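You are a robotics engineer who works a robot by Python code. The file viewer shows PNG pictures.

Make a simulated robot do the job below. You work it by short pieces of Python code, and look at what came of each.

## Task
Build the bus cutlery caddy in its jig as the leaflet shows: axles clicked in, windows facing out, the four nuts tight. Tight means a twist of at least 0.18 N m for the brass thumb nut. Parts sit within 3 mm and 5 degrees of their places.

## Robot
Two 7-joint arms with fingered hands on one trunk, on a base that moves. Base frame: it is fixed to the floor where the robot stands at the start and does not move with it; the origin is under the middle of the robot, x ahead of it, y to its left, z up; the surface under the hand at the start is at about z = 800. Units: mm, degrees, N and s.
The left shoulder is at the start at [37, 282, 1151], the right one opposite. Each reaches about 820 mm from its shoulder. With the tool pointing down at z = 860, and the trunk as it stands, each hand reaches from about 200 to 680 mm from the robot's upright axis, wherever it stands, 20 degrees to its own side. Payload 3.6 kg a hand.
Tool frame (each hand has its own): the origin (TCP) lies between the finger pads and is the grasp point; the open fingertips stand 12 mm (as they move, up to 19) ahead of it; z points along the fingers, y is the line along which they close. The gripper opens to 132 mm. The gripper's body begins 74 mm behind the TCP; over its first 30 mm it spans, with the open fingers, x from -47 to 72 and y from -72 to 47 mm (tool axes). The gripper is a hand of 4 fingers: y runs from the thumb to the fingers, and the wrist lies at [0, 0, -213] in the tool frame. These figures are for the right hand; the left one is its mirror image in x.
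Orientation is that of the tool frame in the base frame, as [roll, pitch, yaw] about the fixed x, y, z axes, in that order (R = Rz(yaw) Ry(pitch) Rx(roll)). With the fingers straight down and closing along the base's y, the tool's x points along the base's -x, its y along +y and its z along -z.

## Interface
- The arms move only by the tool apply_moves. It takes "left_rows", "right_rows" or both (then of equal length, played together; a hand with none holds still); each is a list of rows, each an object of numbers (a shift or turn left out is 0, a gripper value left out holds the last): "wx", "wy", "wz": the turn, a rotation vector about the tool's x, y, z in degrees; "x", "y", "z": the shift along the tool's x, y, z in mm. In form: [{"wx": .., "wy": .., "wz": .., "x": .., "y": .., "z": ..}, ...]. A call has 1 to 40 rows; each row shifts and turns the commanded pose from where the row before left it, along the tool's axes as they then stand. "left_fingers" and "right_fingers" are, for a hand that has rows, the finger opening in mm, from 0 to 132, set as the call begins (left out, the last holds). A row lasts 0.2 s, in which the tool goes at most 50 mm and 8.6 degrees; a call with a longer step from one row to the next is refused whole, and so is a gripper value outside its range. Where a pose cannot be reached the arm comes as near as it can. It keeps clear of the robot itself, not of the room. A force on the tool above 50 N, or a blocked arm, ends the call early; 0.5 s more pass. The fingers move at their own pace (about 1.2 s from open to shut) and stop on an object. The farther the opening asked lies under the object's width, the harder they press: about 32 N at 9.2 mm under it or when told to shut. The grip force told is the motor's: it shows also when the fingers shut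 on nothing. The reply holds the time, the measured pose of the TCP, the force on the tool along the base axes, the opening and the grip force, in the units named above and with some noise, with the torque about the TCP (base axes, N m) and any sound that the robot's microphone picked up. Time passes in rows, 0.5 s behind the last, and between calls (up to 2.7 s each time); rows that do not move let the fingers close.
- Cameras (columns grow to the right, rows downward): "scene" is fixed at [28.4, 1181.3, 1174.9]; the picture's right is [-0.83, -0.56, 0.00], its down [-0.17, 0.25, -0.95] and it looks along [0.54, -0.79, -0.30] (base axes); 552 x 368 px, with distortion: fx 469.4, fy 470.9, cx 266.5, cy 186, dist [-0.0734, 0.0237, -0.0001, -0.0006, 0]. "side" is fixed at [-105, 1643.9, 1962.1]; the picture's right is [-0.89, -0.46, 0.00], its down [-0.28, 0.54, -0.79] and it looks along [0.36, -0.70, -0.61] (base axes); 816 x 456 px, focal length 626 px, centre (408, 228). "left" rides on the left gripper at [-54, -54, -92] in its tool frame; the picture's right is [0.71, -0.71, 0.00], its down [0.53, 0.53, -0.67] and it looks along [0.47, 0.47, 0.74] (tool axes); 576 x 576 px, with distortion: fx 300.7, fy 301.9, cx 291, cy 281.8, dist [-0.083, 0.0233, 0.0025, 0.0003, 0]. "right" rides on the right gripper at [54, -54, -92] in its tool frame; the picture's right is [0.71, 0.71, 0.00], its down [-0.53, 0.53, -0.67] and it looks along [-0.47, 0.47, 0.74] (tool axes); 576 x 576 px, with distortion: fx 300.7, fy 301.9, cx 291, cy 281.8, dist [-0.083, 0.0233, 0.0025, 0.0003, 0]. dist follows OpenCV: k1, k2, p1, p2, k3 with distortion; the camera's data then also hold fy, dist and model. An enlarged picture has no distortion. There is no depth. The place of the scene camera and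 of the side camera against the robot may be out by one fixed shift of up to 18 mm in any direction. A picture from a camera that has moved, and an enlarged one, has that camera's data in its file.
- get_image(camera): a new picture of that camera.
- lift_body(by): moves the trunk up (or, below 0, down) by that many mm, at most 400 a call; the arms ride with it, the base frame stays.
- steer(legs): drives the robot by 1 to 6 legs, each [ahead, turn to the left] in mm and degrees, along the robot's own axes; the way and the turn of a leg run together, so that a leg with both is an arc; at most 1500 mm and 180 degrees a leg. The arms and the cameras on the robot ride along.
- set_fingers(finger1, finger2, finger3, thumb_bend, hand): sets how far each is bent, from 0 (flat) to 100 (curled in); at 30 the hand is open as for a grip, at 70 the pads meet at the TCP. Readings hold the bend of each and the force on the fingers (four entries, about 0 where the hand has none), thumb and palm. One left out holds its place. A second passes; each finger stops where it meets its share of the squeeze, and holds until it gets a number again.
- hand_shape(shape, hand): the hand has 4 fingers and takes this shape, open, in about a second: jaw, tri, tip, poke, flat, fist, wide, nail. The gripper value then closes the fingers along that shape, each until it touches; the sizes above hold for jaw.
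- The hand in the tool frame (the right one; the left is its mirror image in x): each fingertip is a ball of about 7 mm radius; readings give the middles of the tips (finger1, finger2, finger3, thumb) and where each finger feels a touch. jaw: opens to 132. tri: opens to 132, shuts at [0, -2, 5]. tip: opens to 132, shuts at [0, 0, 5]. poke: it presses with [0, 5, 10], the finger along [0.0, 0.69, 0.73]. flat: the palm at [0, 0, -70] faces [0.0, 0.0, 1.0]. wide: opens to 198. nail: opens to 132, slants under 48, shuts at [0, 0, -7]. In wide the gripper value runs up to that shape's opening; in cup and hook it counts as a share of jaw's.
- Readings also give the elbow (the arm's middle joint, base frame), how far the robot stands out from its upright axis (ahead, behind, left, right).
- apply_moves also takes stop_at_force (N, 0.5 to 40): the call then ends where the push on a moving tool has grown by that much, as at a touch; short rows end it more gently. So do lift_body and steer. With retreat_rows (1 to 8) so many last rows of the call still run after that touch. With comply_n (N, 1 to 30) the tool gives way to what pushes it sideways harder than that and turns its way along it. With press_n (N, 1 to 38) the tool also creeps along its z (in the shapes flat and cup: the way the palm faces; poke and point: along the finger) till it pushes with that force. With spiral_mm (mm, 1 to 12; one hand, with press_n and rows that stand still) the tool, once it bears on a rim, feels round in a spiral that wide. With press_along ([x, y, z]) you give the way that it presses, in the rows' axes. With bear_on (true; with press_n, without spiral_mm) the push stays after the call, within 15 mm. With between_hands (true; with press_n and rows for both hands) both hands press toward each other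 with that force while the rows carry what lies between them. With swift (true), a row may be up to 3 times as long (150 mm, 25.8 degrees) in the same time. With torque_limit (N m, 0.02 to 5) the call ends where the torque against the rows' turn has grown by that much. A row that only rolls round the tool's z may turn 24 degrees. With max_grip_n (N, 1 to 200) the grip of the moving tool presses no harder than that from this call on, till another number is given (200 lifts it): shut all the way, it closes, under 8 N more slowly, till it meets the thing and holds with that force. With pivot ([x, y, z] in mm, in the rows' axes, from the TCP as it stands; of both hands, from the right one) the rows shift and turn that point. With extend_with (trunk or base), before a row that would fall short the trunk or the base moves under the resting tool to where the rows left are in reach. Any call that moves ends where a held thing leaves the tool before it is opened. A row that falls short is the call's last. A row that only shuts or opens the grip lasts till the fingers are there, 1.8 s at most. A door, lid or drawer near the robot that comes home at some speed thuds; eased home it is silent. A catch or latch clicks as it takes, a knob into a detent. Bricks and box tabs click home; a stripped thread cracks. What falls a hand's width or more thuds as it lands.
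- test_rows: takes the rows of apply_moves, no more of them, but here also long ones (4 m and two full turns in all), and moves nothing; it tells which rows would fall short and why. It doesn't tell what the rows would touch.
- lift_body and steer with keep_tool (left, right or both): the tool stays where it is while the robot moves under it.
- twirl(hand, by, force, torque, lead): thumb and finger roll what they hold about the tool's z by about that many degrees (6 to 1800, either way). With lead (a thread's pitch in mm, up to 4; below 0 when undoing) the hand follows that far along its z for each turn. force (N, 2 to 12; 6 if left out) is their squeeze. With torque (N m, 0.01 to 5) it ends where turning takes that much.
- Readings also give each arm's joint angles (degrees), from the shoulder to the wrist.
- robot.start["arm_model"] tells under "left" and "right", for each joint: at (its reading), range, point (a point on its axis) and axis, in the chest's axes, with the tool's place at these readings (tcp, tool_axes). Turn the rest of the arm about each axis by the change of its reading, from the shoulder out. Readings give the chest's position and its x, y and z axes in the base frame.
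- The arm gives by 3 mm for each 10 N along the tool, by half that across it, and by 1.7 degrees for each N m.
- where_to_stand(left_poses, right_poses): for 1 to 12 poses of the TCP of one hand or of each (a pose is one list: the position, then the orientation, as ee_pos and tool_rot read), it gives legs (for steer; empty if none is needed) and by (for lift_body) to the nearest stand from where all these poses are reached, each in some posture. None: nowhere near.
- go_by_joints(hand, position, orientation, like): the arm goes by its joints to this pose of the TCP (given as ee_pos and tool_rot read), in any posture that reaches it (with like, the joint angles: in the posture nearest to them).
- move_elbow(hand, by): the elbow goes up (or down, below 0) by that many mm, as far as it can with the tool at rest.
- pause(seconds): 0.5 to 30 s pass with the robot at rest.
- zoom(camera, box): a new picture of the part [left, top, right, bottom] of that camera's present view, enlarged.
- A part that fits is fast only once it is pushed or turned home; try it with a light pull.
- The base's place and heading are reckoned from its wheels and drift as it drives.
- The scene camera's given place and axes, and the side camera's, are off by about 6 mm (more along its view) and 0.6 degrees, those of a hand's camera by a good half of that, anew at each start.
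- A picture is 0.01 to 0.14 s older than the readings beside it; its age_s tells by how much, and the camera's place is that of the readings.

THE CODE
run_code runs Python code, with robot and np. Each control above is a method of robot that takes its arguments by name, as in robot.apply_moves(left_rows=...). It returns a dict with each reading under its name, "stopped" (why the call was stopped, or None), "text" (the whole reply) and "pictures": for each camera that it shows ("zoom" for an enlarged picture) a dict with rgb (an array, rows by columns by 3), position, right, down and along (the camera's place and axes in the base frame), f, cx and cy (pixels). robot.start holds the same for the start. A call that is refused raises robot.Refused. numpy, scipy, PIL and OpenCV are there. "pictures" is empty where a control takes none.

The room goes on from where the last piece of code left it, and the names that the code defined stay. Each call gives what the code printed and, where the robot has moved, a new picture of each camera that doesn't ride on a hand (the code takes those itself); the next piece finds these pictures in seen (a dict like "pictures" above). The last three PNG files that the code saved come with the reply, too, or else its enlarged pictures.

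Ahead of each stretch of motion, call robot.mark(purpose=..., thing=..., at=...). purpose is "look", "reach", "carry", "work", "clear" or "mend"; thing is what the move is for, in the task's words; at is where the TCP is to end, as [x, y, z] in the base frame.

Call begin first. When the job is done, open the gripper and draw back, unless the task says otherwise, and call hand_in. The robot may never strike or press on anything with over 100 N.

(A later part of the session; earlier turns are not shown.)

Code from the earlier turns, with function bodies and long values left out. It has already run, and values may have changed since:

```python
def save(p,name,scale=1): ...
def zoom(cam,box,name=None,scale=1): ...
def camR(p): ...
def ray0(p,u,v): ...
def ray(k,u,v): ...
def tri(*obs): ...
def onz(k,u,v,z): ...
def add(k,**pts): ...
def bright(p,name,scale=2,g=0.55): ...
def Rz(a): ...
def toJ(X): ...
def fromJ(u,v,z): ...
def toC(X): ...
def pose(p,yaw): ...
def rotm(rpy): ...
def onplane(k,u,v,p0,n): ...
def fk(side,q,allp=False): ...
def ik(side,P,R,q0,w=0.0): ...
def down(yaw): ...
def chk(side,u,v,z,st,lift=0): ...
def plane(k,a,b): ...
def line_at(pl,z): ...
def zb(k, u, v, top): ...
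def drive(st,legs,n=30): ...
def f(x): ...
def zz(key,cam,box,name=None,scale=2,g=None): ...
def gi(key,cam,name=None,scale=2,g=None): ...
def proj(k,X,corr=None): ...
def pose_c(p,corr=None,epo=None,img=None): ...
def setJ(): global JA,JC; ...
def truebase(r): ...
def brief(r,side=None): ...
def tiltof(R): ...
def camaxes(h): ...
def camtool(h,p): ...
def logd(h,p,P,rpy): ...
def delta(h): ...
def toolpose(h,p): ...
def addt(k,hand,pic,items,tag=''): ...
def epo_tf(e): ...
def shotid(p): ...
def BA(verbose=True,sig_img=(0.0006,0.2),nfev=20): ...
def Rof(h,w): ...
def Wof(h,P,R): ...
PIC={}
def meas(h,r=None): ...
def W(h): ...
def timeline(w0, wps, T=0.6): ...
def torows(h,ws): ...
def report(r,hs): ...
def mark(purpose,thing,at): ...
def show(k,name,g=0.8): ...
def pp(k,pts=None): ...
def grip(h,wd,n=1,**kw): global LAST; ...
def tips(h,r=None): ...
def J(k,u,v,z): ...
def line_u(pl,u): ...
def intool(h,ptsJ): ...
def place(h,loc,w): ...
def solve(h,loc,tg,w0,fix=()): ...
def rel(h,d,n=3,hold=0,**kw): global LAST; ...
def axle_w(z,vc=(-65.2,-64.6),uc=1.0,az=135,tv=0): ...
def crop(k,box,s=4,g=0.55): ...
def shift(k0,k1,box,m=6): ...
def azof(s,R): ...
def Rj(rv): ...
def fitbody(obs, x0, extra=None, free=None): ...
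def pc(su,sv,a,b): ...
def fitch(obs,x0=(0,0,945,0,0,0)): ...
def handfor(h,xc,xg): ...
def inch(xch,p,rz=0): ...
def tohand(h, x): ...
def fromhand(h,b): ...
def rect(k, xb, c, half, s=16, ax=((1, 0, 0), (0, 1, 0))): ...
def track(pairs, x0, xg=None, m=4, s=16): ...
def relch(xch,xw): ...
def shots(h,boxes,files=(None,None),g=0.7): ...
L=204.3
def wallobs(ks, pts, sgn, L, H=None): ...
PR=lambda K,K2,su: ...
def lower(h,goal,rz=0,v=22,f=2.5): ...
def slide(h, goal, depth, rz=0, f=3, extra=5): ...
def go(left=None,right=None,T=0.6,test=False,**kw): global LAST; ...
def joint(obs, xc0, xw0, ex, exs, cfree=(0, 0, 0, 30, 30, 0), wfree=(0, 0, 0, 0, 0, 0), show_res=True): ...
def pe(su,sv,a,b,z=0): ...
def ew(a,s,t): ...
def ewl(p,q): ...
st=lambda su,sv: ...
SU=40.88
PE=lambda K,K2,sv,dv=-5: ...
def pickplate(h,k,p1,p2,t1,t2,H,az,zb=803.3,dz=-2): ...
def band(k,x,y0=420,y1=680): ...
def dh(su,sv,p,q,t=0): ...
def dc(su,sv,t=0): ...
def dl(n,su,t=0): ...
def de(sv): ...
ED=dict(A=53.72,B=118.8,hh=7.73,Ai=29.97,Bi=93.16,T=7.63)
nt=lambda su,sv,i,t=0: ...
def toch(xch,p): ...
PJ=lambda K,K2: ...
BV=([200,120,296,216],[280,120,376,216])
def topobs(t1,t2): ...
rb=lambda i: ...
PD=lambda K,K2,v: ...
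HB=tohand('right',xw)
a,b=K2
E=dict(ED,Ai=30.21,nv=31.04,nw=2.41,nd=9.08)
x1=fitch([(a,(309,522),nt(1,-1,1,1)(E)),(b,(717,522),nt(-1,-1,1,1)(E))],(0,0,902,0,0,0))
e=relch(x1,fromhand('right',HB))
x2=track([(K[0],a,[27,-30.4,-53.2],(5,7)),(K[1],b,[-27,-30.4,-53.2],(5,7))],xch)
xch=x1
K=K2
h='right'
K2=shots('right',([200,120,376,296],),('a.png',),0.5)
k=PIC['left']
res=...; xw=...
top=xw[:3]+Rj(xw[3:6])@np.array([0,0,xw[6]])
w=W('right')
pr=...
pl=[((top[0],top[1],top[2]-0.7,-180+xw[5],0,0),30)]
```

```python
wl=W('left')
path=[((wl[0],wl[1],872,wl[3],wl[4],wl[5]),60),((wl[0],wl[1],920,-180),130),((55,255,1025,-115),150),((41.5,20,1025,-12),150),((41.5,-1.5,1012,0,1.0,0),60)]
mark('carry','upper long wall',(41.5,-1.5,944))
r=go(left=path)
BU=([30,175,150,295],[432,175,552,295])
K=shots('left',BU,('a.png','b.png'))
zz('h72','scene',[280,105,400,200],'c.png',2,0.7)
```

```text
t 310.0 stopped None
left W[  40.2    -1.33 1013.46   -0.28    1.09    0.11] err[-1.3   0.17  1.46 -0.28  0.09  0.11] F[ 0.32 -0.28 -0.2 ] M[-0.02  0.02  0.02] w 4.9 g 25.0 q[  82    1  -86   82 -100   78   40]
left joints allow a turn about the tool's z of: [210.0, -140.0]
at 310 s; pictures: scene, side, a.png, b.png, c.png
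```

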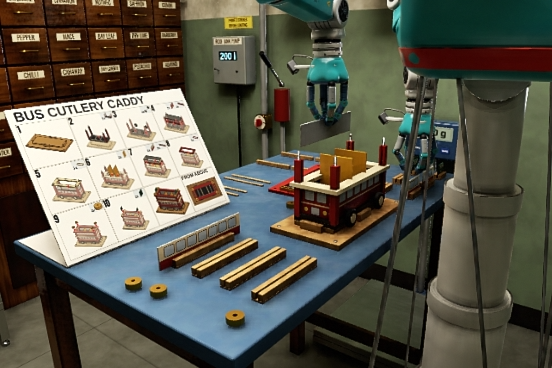

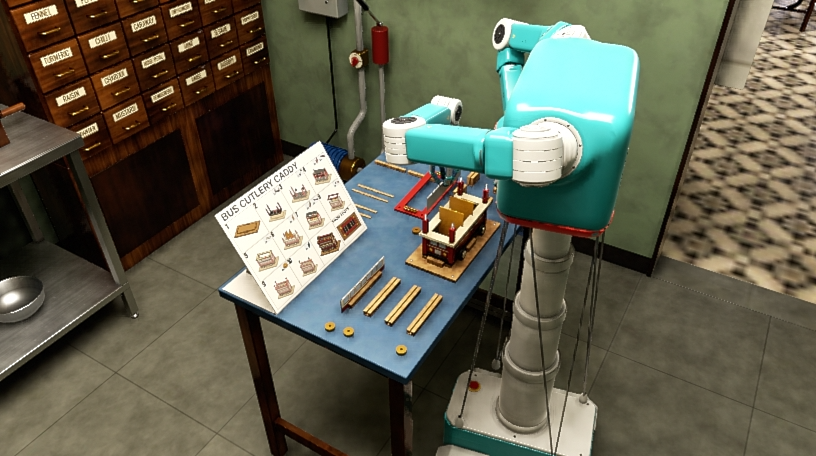

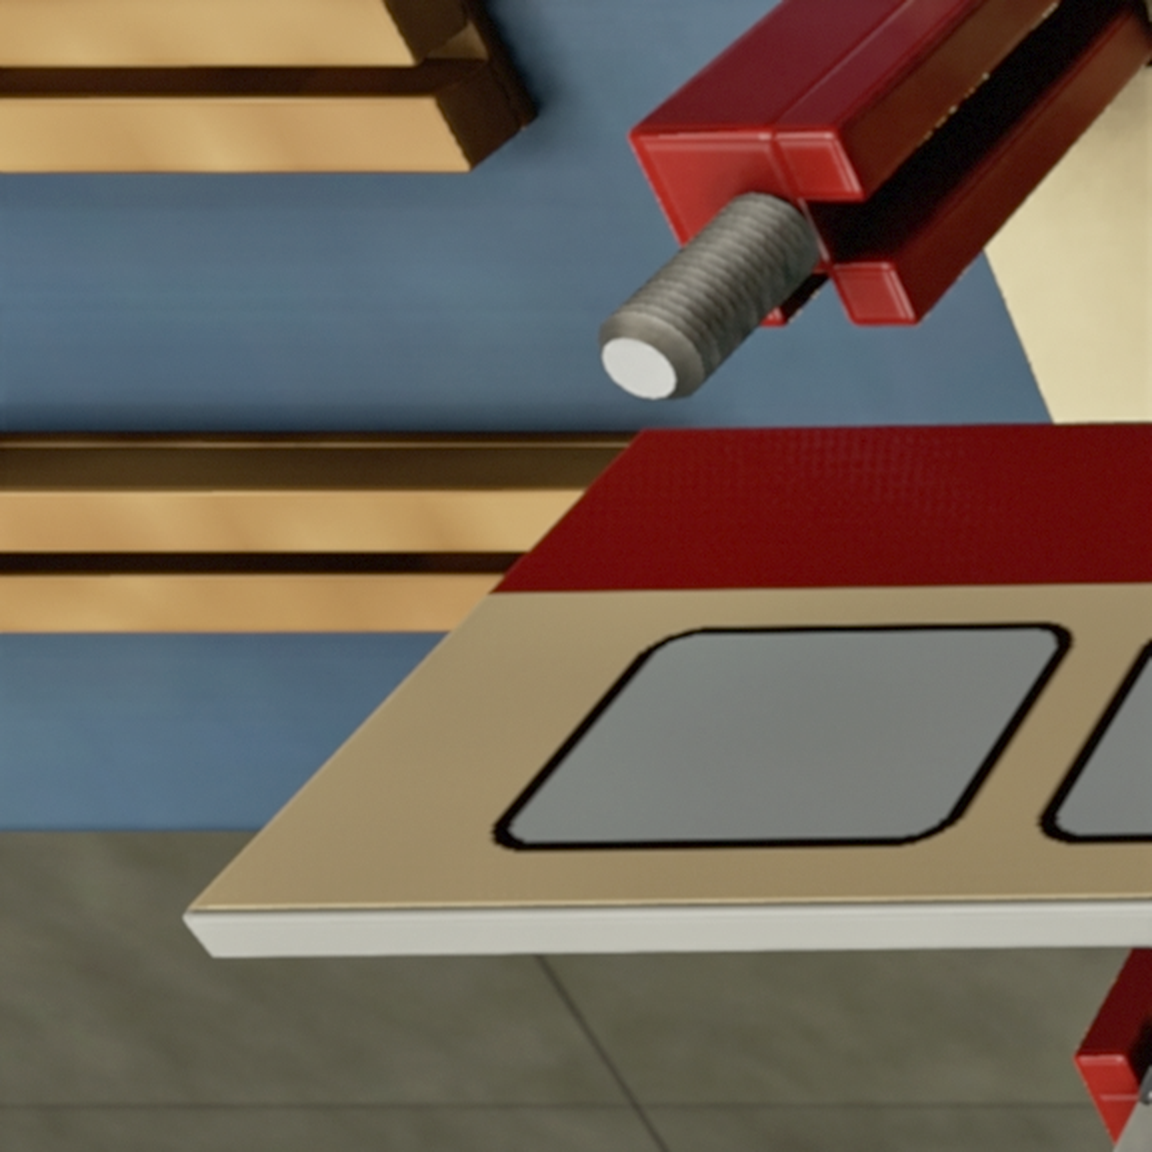

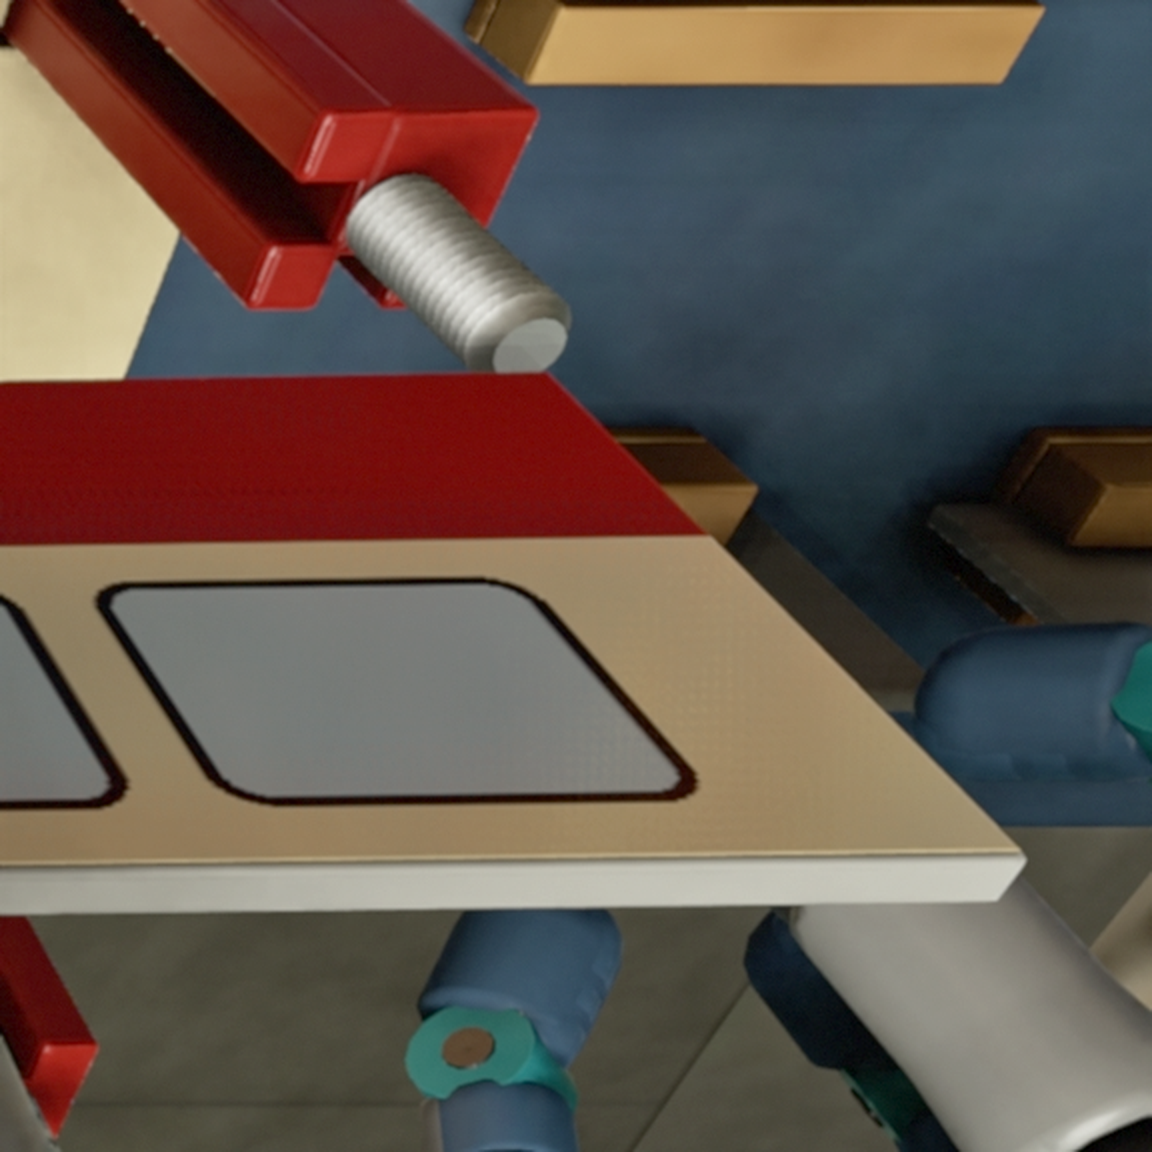

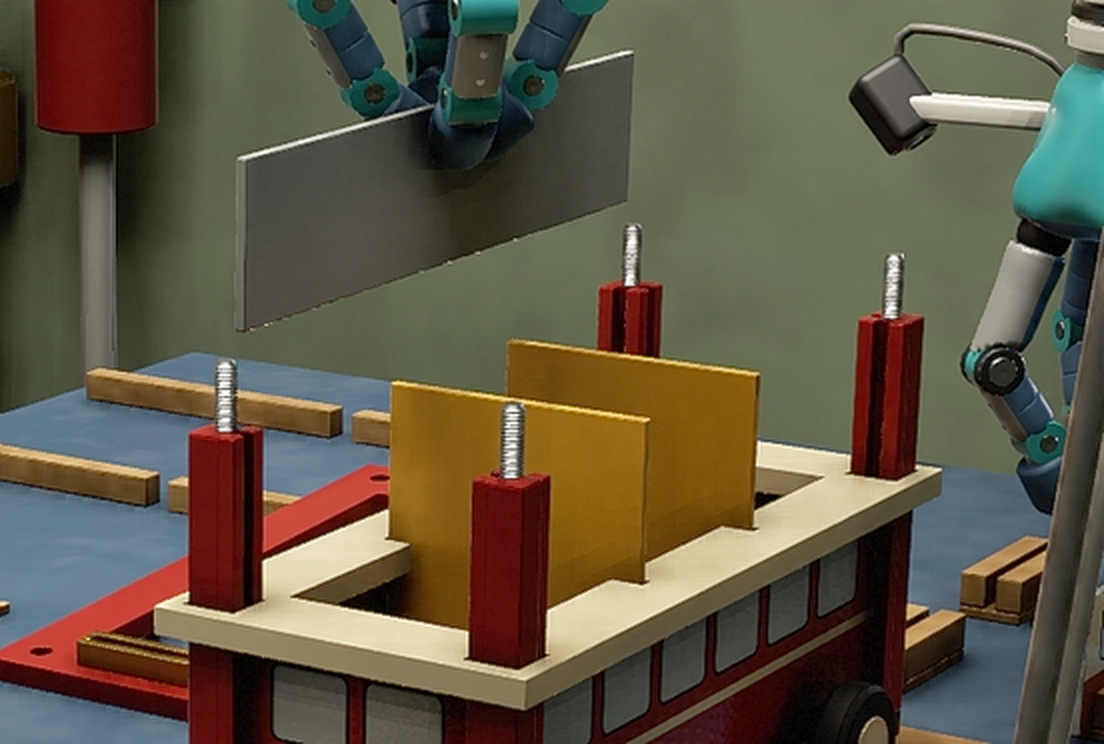

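```python
a,b=K
xch=fitch([(a,p,pc(1,1,*m)) for p,m in [((629,133),(6.8,6.8)),((839,130),(6.8,-6.8)),((865,199),(2.25,-6.8)),((893,262),(-2.25,-6.8)),((919,323),(-6.8,-6.8)),((854,324),(-6.8,-2.25))]]+
 [(b,p,pc(1,-1,*m)) for p,m in [((325,112),(6.8,6.8)),((540,110),(6.8,-6.8)),((299,182),(2.25,6.8)),((271,244),(-2.25,6.8)),((245,308),(-6.8,6.8)),((316,308),(-6.8,2.25))]])
xw,res=fitbody(wallobs([a,b,a,b],[(640,430),(547,372),(181,914),(1029,857)],1,L),[40,0,968,0,0,0],[43.3]); print(xw.round(2),res.round(1).ravel())
print('rel',relch(xch,xw).round(2)); HB=tohand('left',xw)
kc,=shots('left',([210,130,370,290],),('a.png',))
```

```text
chassis [ -0.38  -1.08 946.85  -0.     0.     0.12] res [-2. -1. -1.  1.  2. -1.  1. -0.  2.  1. -0.  1.  2.  0.  1.  1. -1. -2.  1.  1.  0.  0. -3. -0.]
[ 40.28  -0.98 972.57  -0.05  -0.56   0.83  43.32] [ 1.1 -0.8  1.1  0.8 -0.9  0.9 -0.9 -0.9]
rel [40.66  0.02 25.72 -0.05 -0.56  0.72]
at 310 s; pictures: a.png
```

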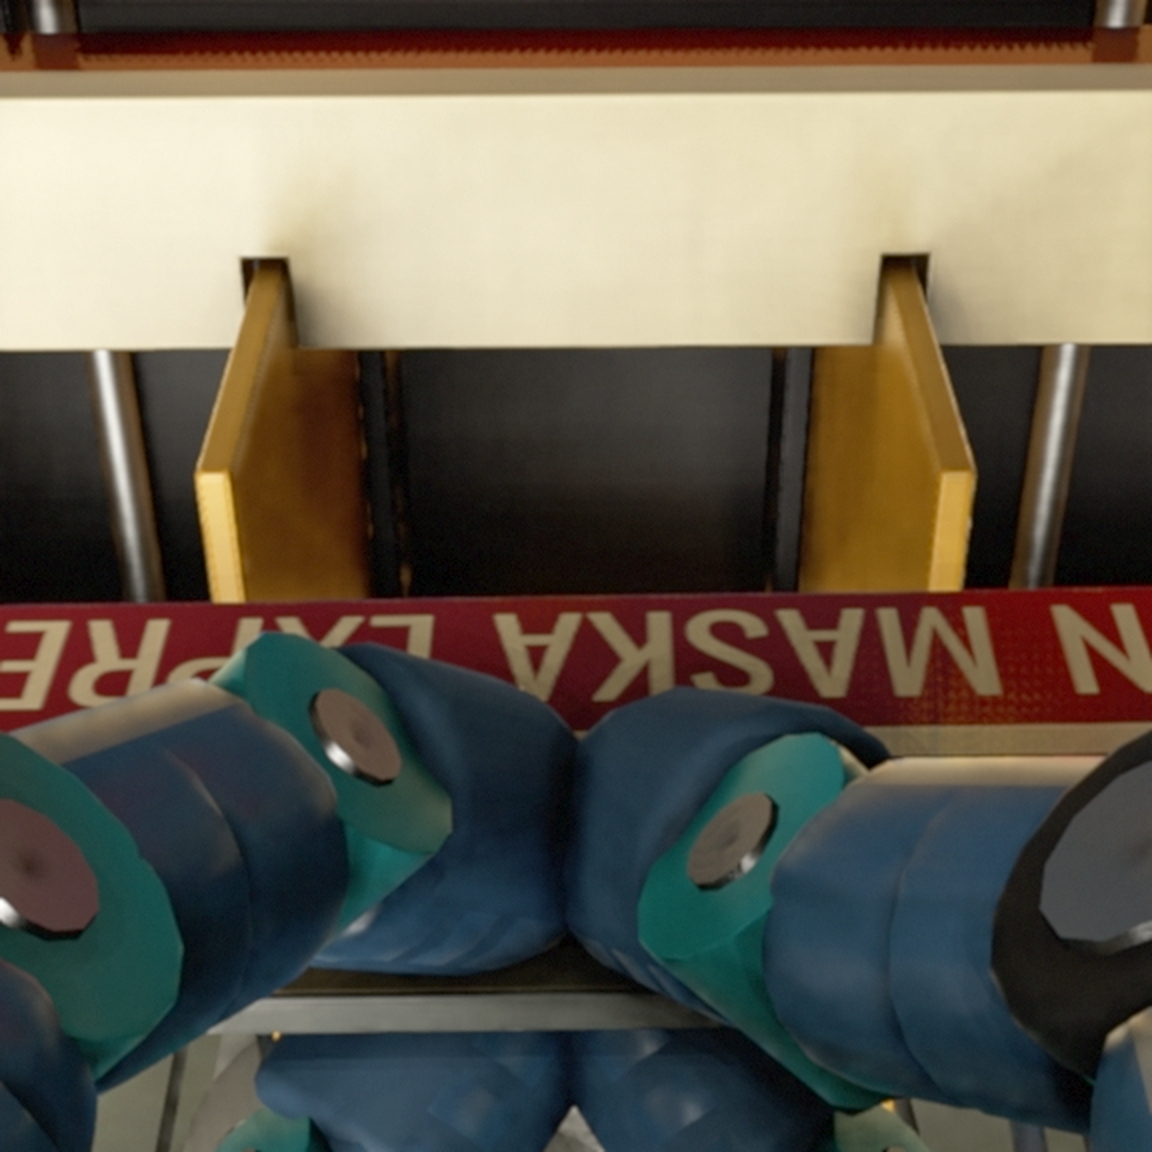

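```python
print([toch(xch,J(kc,*p,xch[2]-1.9)).round(2) for p in[(212,473),(959,472)]], [toch(xch,J(kc,*p,xch[2]-44.8)).round(2) for p in[(264,258),(905,255)]])
wt=handfor('left',xw,inch(xch,[SU,0,20.3])); w0=W('left'); print(wt-w0)
r=go(left=[((wt[0],wt[1],w0[2]-1.5,*wt[3:]),15),(tuple(wt),15)],T=0.4)
PR2=lambda K,K2,su:[(K[0],K2[0],pc(su,1,5,0),(3,8)),(K[1],K2[1],pc(su,-1,5,0),(3,8))]
slip=lambda K,K2:np.r_[shift(K[0],K2[0],(230,380,330,450)),shift(K[1],K2[1],(280,350,380,420))]
K2=shots('left',BU); xch=track(PR2(K,K2,1),xch); e=relch(xch,fromhand('left',HB)); sl=slip(K,K2); print('rel',e.round(2),sl); K=K2
assert abs(e[0]-SU)<1.5 and abs(e[1])<1.5 and np.abs(sl[[0,1,3,4]]).max()<2.5
r=lower('left',[SU,0,3.0])
K2=shots('left',BU,('a.png','b.png')); xch=track(PR2(K,K2,1),xch); e=relch(xch,fromhand('left',HB)); sl=slip(K,K2); print('rel',e.round(2),sl); K=K2
```

```text
[array([38.18, 30.66, -1.9 ]), array([ 37.93, -30.66,  -1.9 ])] [array([ 39.29,  31.08, -44.8 ]), array([ 39.24, -30.9 , -44.8 ])]
[ 0.62 -0.05 -5.42 -0.72  0.56 -0.06]
t 311.3 stopped None
left W[  40.46   -0.23 1007.4    -0.82    1.76    0.11] err[-0.36  1.15 -0.65  0.18  0.11  0.07] F[-0.23  0.39  0.  ] M[-0.01  0.01 -0.01] w 5.2 g 25.0 q[  81    1  -86   81 -100   78   39]
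left joints allow a turn about the tool's z of: [210.0, -140.0]
chassis [ -0.37  -0.45 945.81  -0.    -0.     0.08] match [0.98, 0.98]
rel [40.44  0.51 20.7  -0.07  0.11  0.22] [0.62 0.12 1.   0.88 0.25 1.  ]
move [  0.36  -0.56 -17.7   -0.22  -0.11  -0.08]
t 313.2 stopped None
left W[ 40.8   -1.83 990.26  -1.08   1.57  -0.14] err[-0.02 -1.04  0.56 -0.04 -0.08 -0.18] F[-0.39 -0.13 -1.  ] M[-0.    0.04  0.  ] w 5.1 g 24.7 q[  80    0  -88   79 -101   77   38]
left joints allow a turn about the tool's z of: [210.0, -140.0]
chassis [ -0.74  -0.82 946.69  -0.     0.     0.2 ] match [0.94, 0.83]
rel [41.28 -0.64  2.68  0.18 -0.08 -0.16] [ 0.25  0.88  1.    0.25 -1.25  1.  ]
at 313 s; pictures: scene, side, a.png, b.png
```

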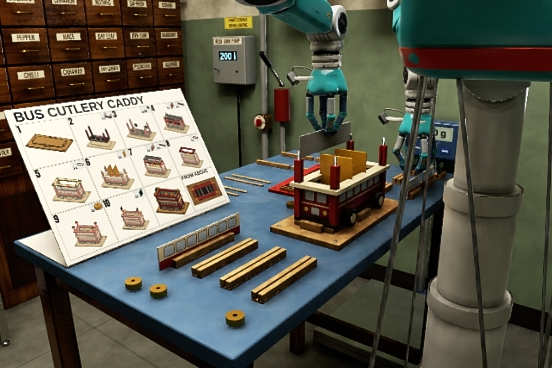

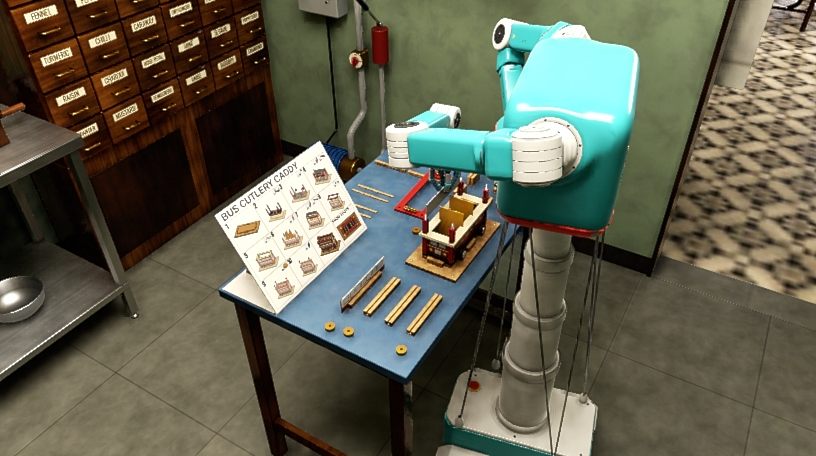

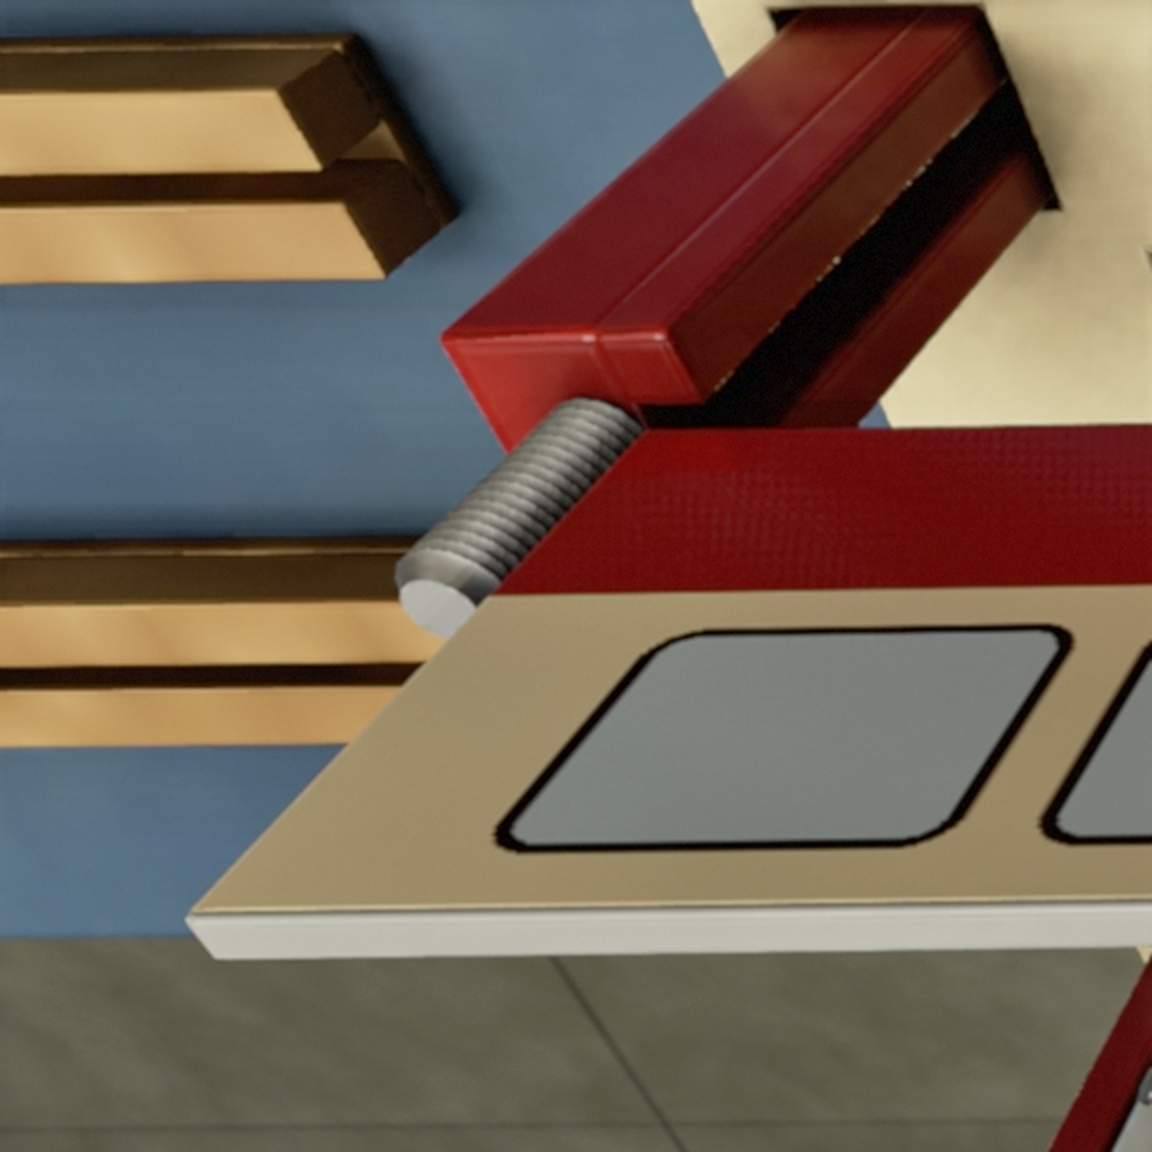

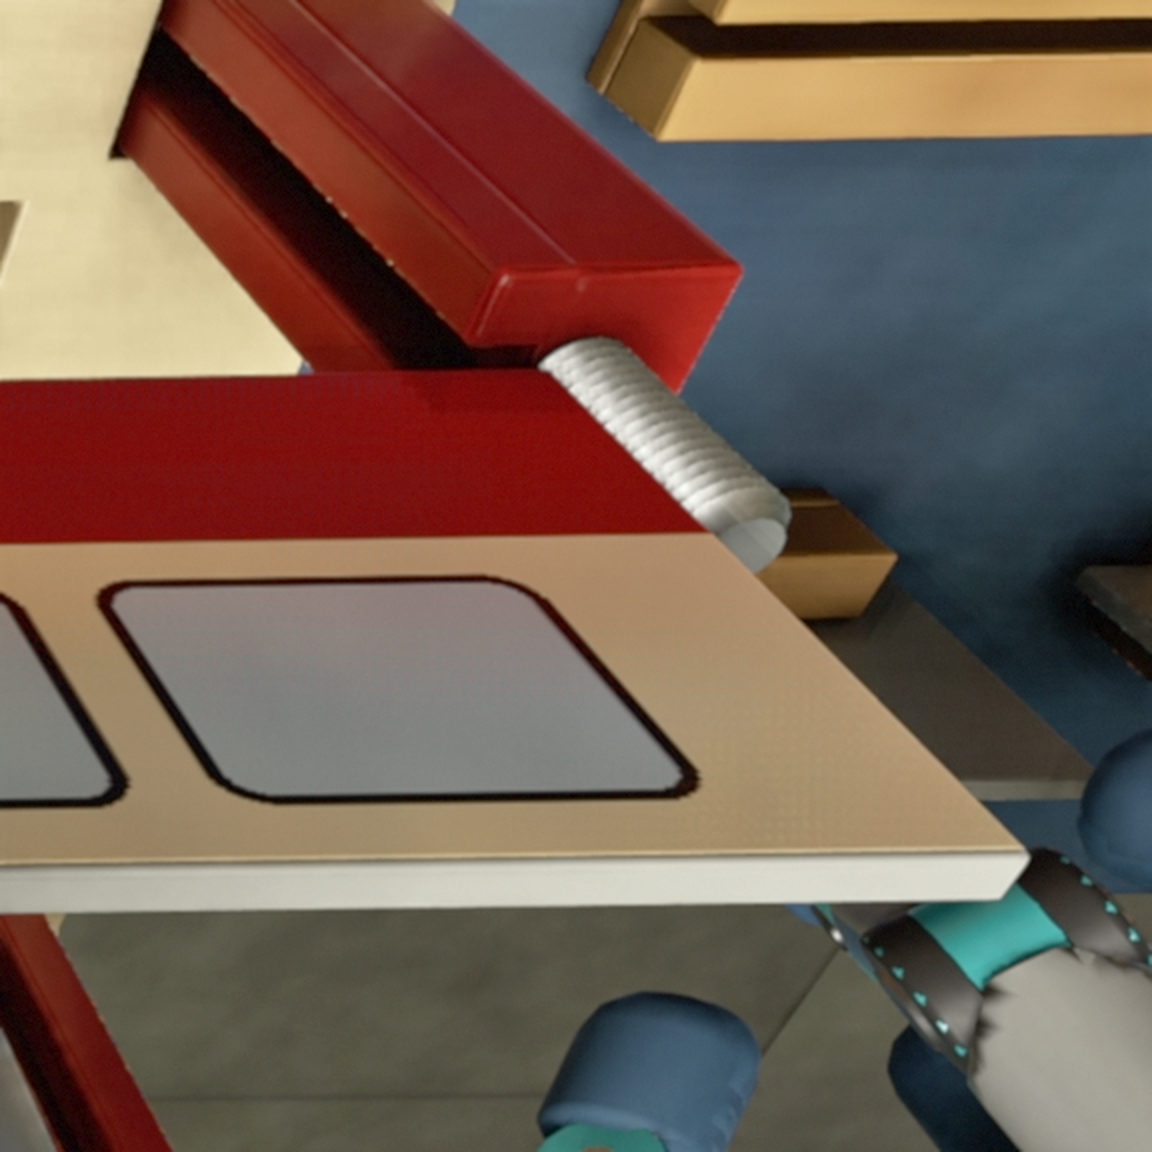

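```python
r=slide('left',[SU,0,1.0],43,extra=0,f=2.5)
zz('h73','scene',[280,120,400,215],'a.png',2,0.7)
show(PIC['left'],'b.png',0.7)
```

```text
move [-0.34  0.77 -1.68  0.16  0.08  0.19]
t 316.7 stopped None
left W[ 40.62  -0.36 944.76  -1.05   1.56  -0.  ] err[ 0.17  0.7   0.18 -0.14 -0.09 -0.04] F[ 0.06 -0.9  -0.4 ] M[-0.01 -0.01 -0.02] w 5.2 g 25.5 q[  76   -3  -92   74 -104   73   36]
left joints allow a turn about the tool's z of: [200.0, -140.0]
at 317 s; pictures: scene, side, a.png, b.png
```

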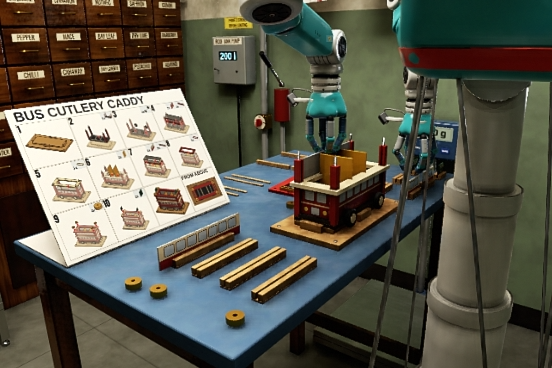

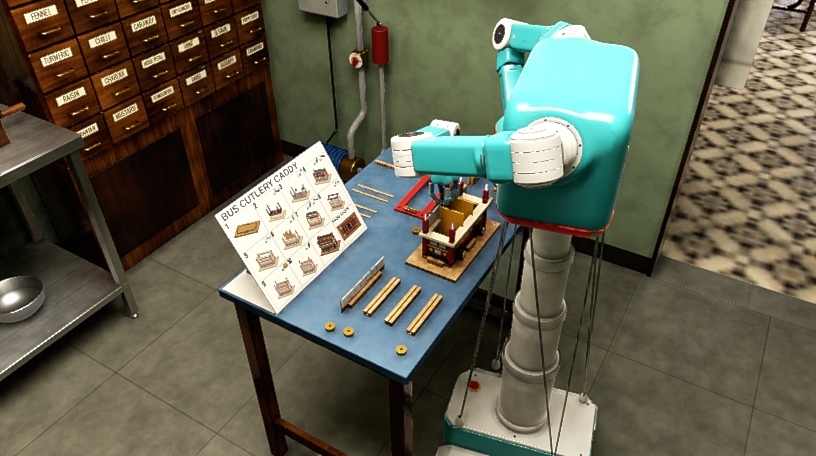

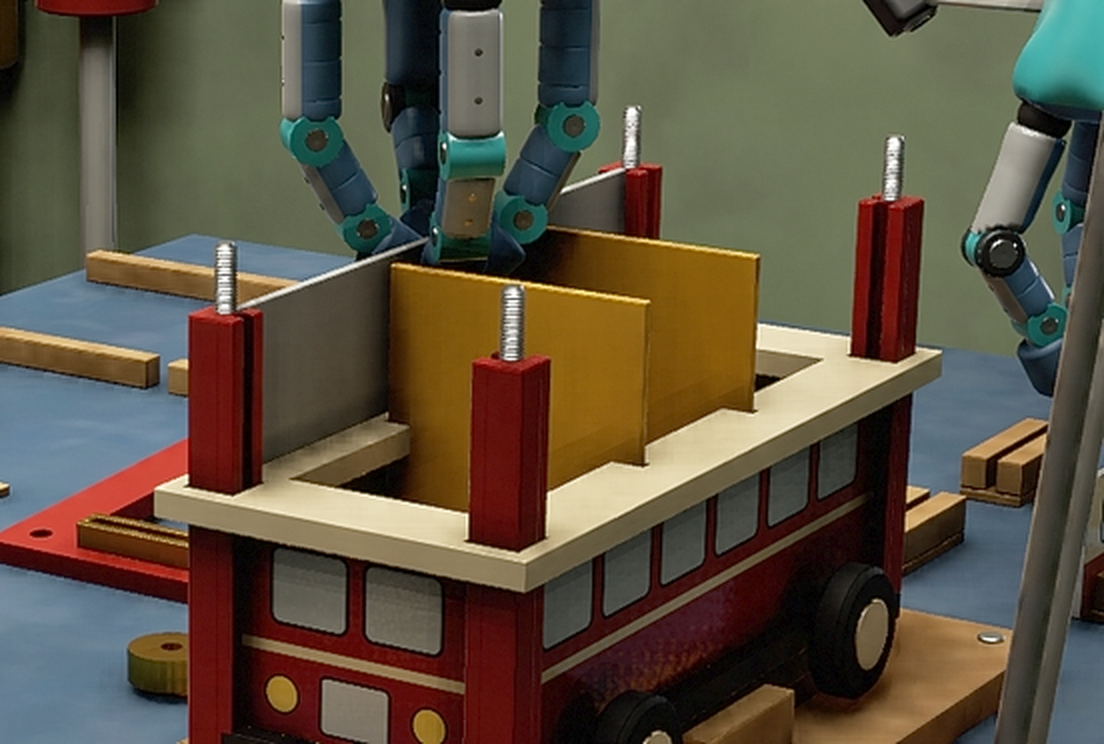

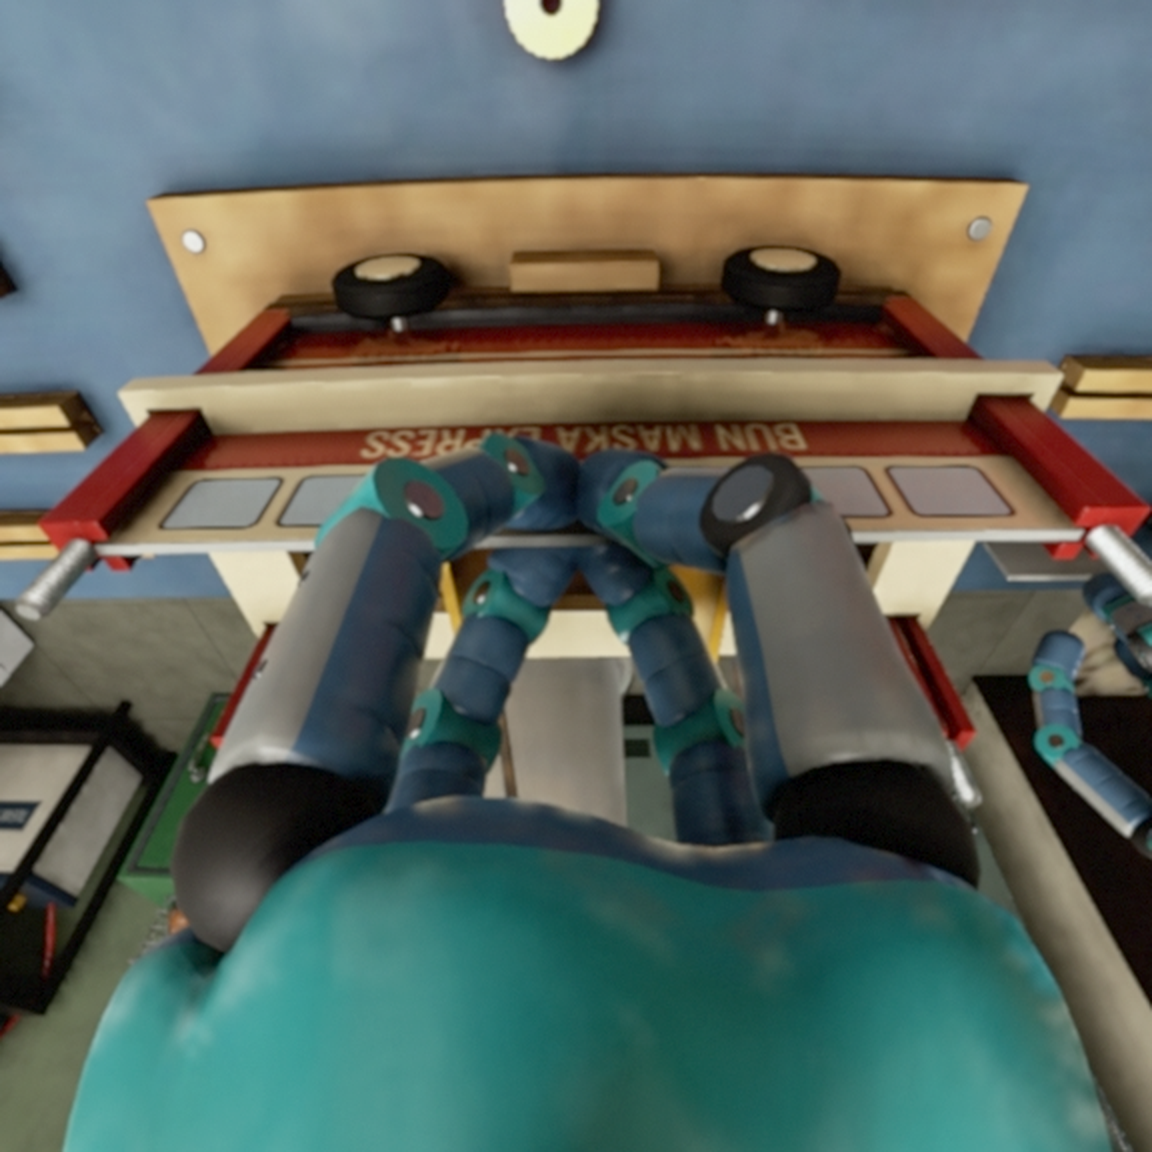

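```python
mark('clear','upper long wall',(41,0,1000))
r=grip('left',12)
w=W('left')
path=[((w[0],w[1],965,*w[3:]),70),((w[0]+3,w[1]+8,1000,0),130),((85,150,1000,0),200),((117,290,940,0),180),((120.3,298.6,882,-0.1),90)]
mark('reach','second upper long wall',(120.3,298.6,846))
r=go(left=path)
show(PIC['left'],'a.png',0.7); zz('h74','scene',[280,120,400,215],'b.png',2,0.7)
```

```text
t 317.7 stopped None
left W[ 40.69   0.16 944.68  -1.01   1.57  -0.03] err[ 0.24  1.22  0.1  -0.1  -0.09 -0.07] F[-0.13  0.39 -0.9 ] M[-0.03 -0.    0.01] w 12.0 g 0.2 q[  76   -3  -92   74 -104   73   36]
left joints allow a turn about the tool's z of: [200.0, -140.0]
tips [[-11.1, 0.1, 4.2], [-0.6, 11.3, 5.6], [10.2, 0.1, 4.2], [-0.4, -11.0, 3.8]] forces [0.2, 0.4, 0.3, 0.0, 0.7, 0.1] bend [68.0, 68.0, 68.0, 66.0] {'left_touch': [None, [-4.2, 6.1, 4.0], [6.2, -4.5, 5.3], [3.7, -7.5, 3.1]]}
t 321.7 stopped None
left W[120.58 298.58 879.81  -0.1    0.11   0.28] err[ 0.28 -0.02 -2.19 -0.    0.11  0.28] F[-0.33  0.38  0.3 ] M[0.01 0.01 0.03] w 11.9 g 0.0 q[  64   34  -93   78 -104   60    4]
left joints allow a turn about the tool's z of: [170.0, -200.0]
at 322 s; pictures: scene, side, a.png, b.png
```

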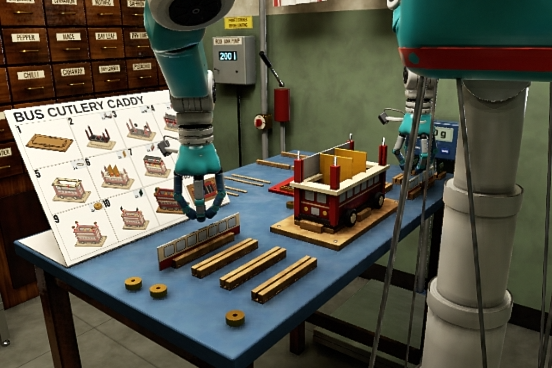

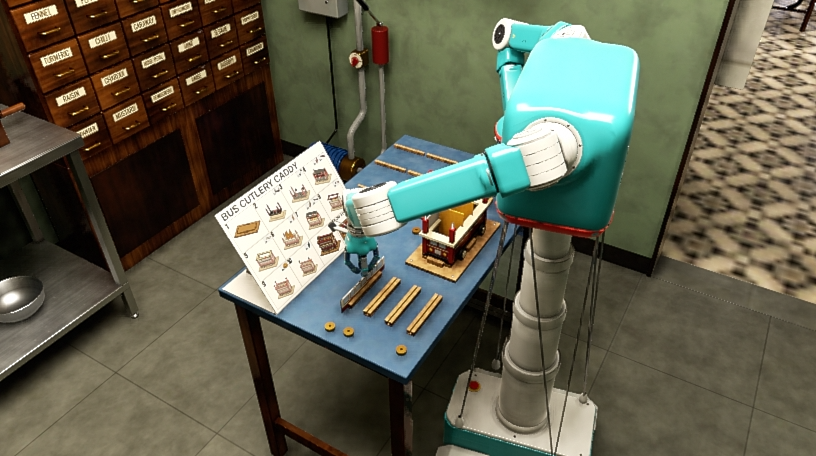

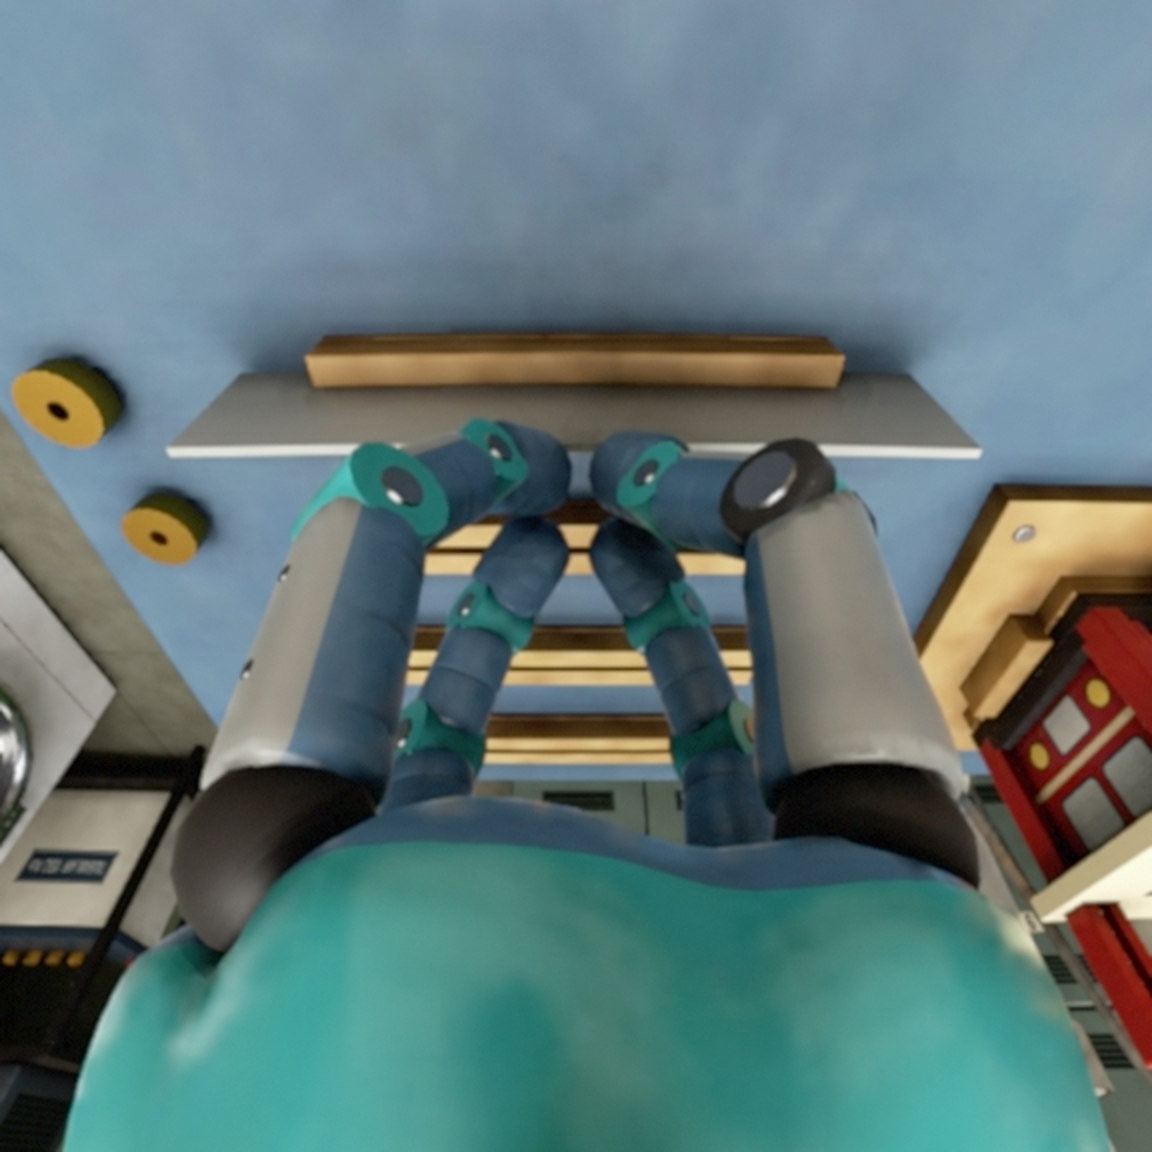

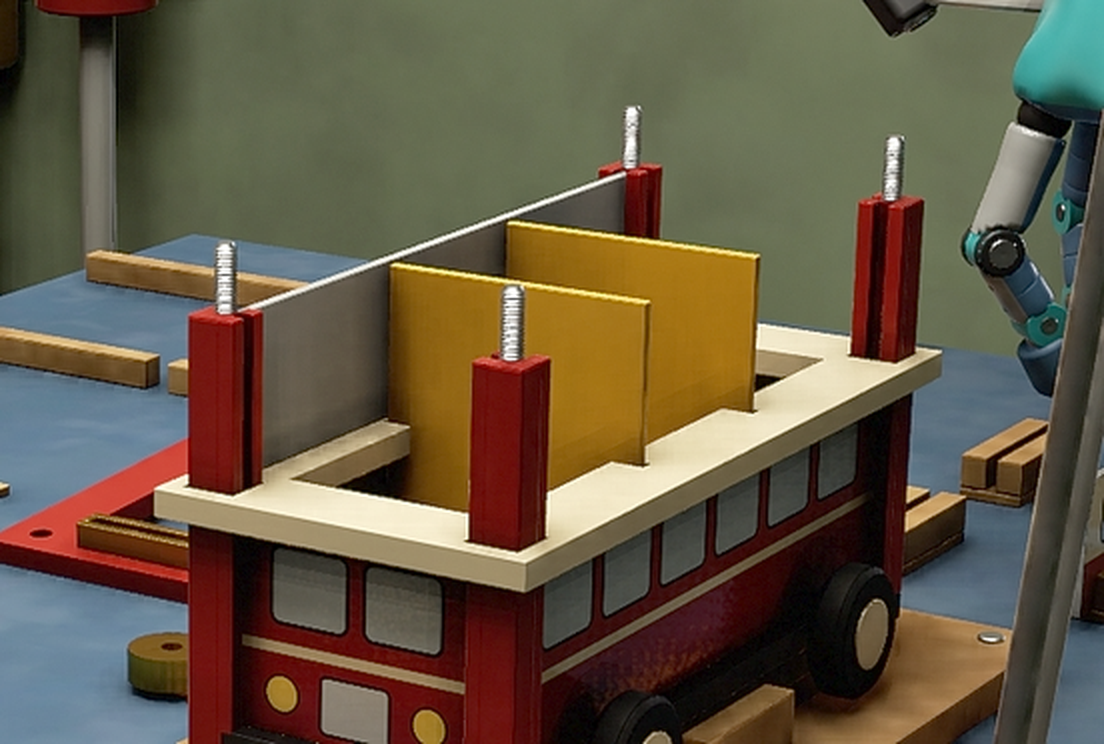

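```python
k=PIC['left']
xw,res=fitbody(wallobs([k]*4,[(241,373),(909,375),(165,447),(983,448)],1,L,43.3),[120,299,803,0,0,0],free=[0,0,0,3,3,0]); print(xw.round(2),res.round(1).ravel())
top=xw[:3]+Rj(xw[3:6])@np.array([0,0,43.3]); print(top)
r=go(left=[((top[0],top[1],top[2]-0.7,xw[5],0,0),35)],T=0.5,left_fingers=30)
r=grip('left',0,n=2,max_grip_n=25)
wl=W('left')
path=[((wl[0],wl[1],872,wl[3],wl[4],wl[5]),60),((100,280,1025,0),150),((-30,25,1025,-0.5),180),((-40.8,-0.8,1011,-0.7,1.5,0),60)]
mark('carry','second upper long wall',(-40.8,-0.8,944))
r=go(left=path)
K=shots('left',BU,('a.png','b.png'))
kc,=shots('left',([210,130,370,290],),('c.png',))
```

```text
[119.86 300.82 803.27   0.06   0.25  -0.31] [-1.2  0.2  1.3 -0.3  0.8 -0.2 -0.9  0.2]
[120.05 300.77 846.56]
t 323.8 stopped None
left W[119.04 300.05 847.03  -0.5   -0.23  -0.13] err[-1.01 -0.72  1.17 -0.19 -0.23 -0.13] F[ 0.41 -0.17 -0.6 ] M[-0.02 -0.   -0.03] w 30.2 g 0.0 q[  61   30  -94   72 -105   57    2]
left joints allow a turn about the tool's z of: [170.0, -200.0]
t 325.5 stopped None
left W[119.05 300.47 846.81  -0.47  -0.24  -0.15] err[-1.   -0.3   0.95 -0.17 -0.24 -0.15] F[-1.21  0.12  0.2 ] M[ 0.01  0.   -0.01] w 4.0 g 25.5 q[  61   30  -94   72 -105   57    2]
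left joints allow a turn about the tool's z of: [170.0, -200.0]
tips [[-6.8, -0.2, 4.8], [-0.7, 8.3, 5.2], [6.7, 0.0, 5.6], [0.2, -7.1, 3.5]] forces [24.3, 23.6, 24.0, 0.1, 25.7, 0.1] bend [70.0, 70.0, 70.0, 68.0] {'left_touch': [[-4.9, 1.8, 7.6], [-2.6, 4.2, 5.4], [5.0, -1.8, 6.3], [2.6, -3.5, 4.1]]}
t 330.0 stopped None
left W[ -38.81   -0.98 1011.09   -0.39    1.28    0.09] err[ 1.99 -0.18  0.09  0.31 -0.22  0.09] F[ 1.52 -0.2  -0.8 ] M[ 0.03  0.   -0.02] w 3.9 g 24.6 q[  81    1  -88   98 -104   80   56]
left joints allow a turn about the tool's z of: [230.0, -130.0]
at 330 s; pictures: scene, side, a.png, b.png, c.png
```

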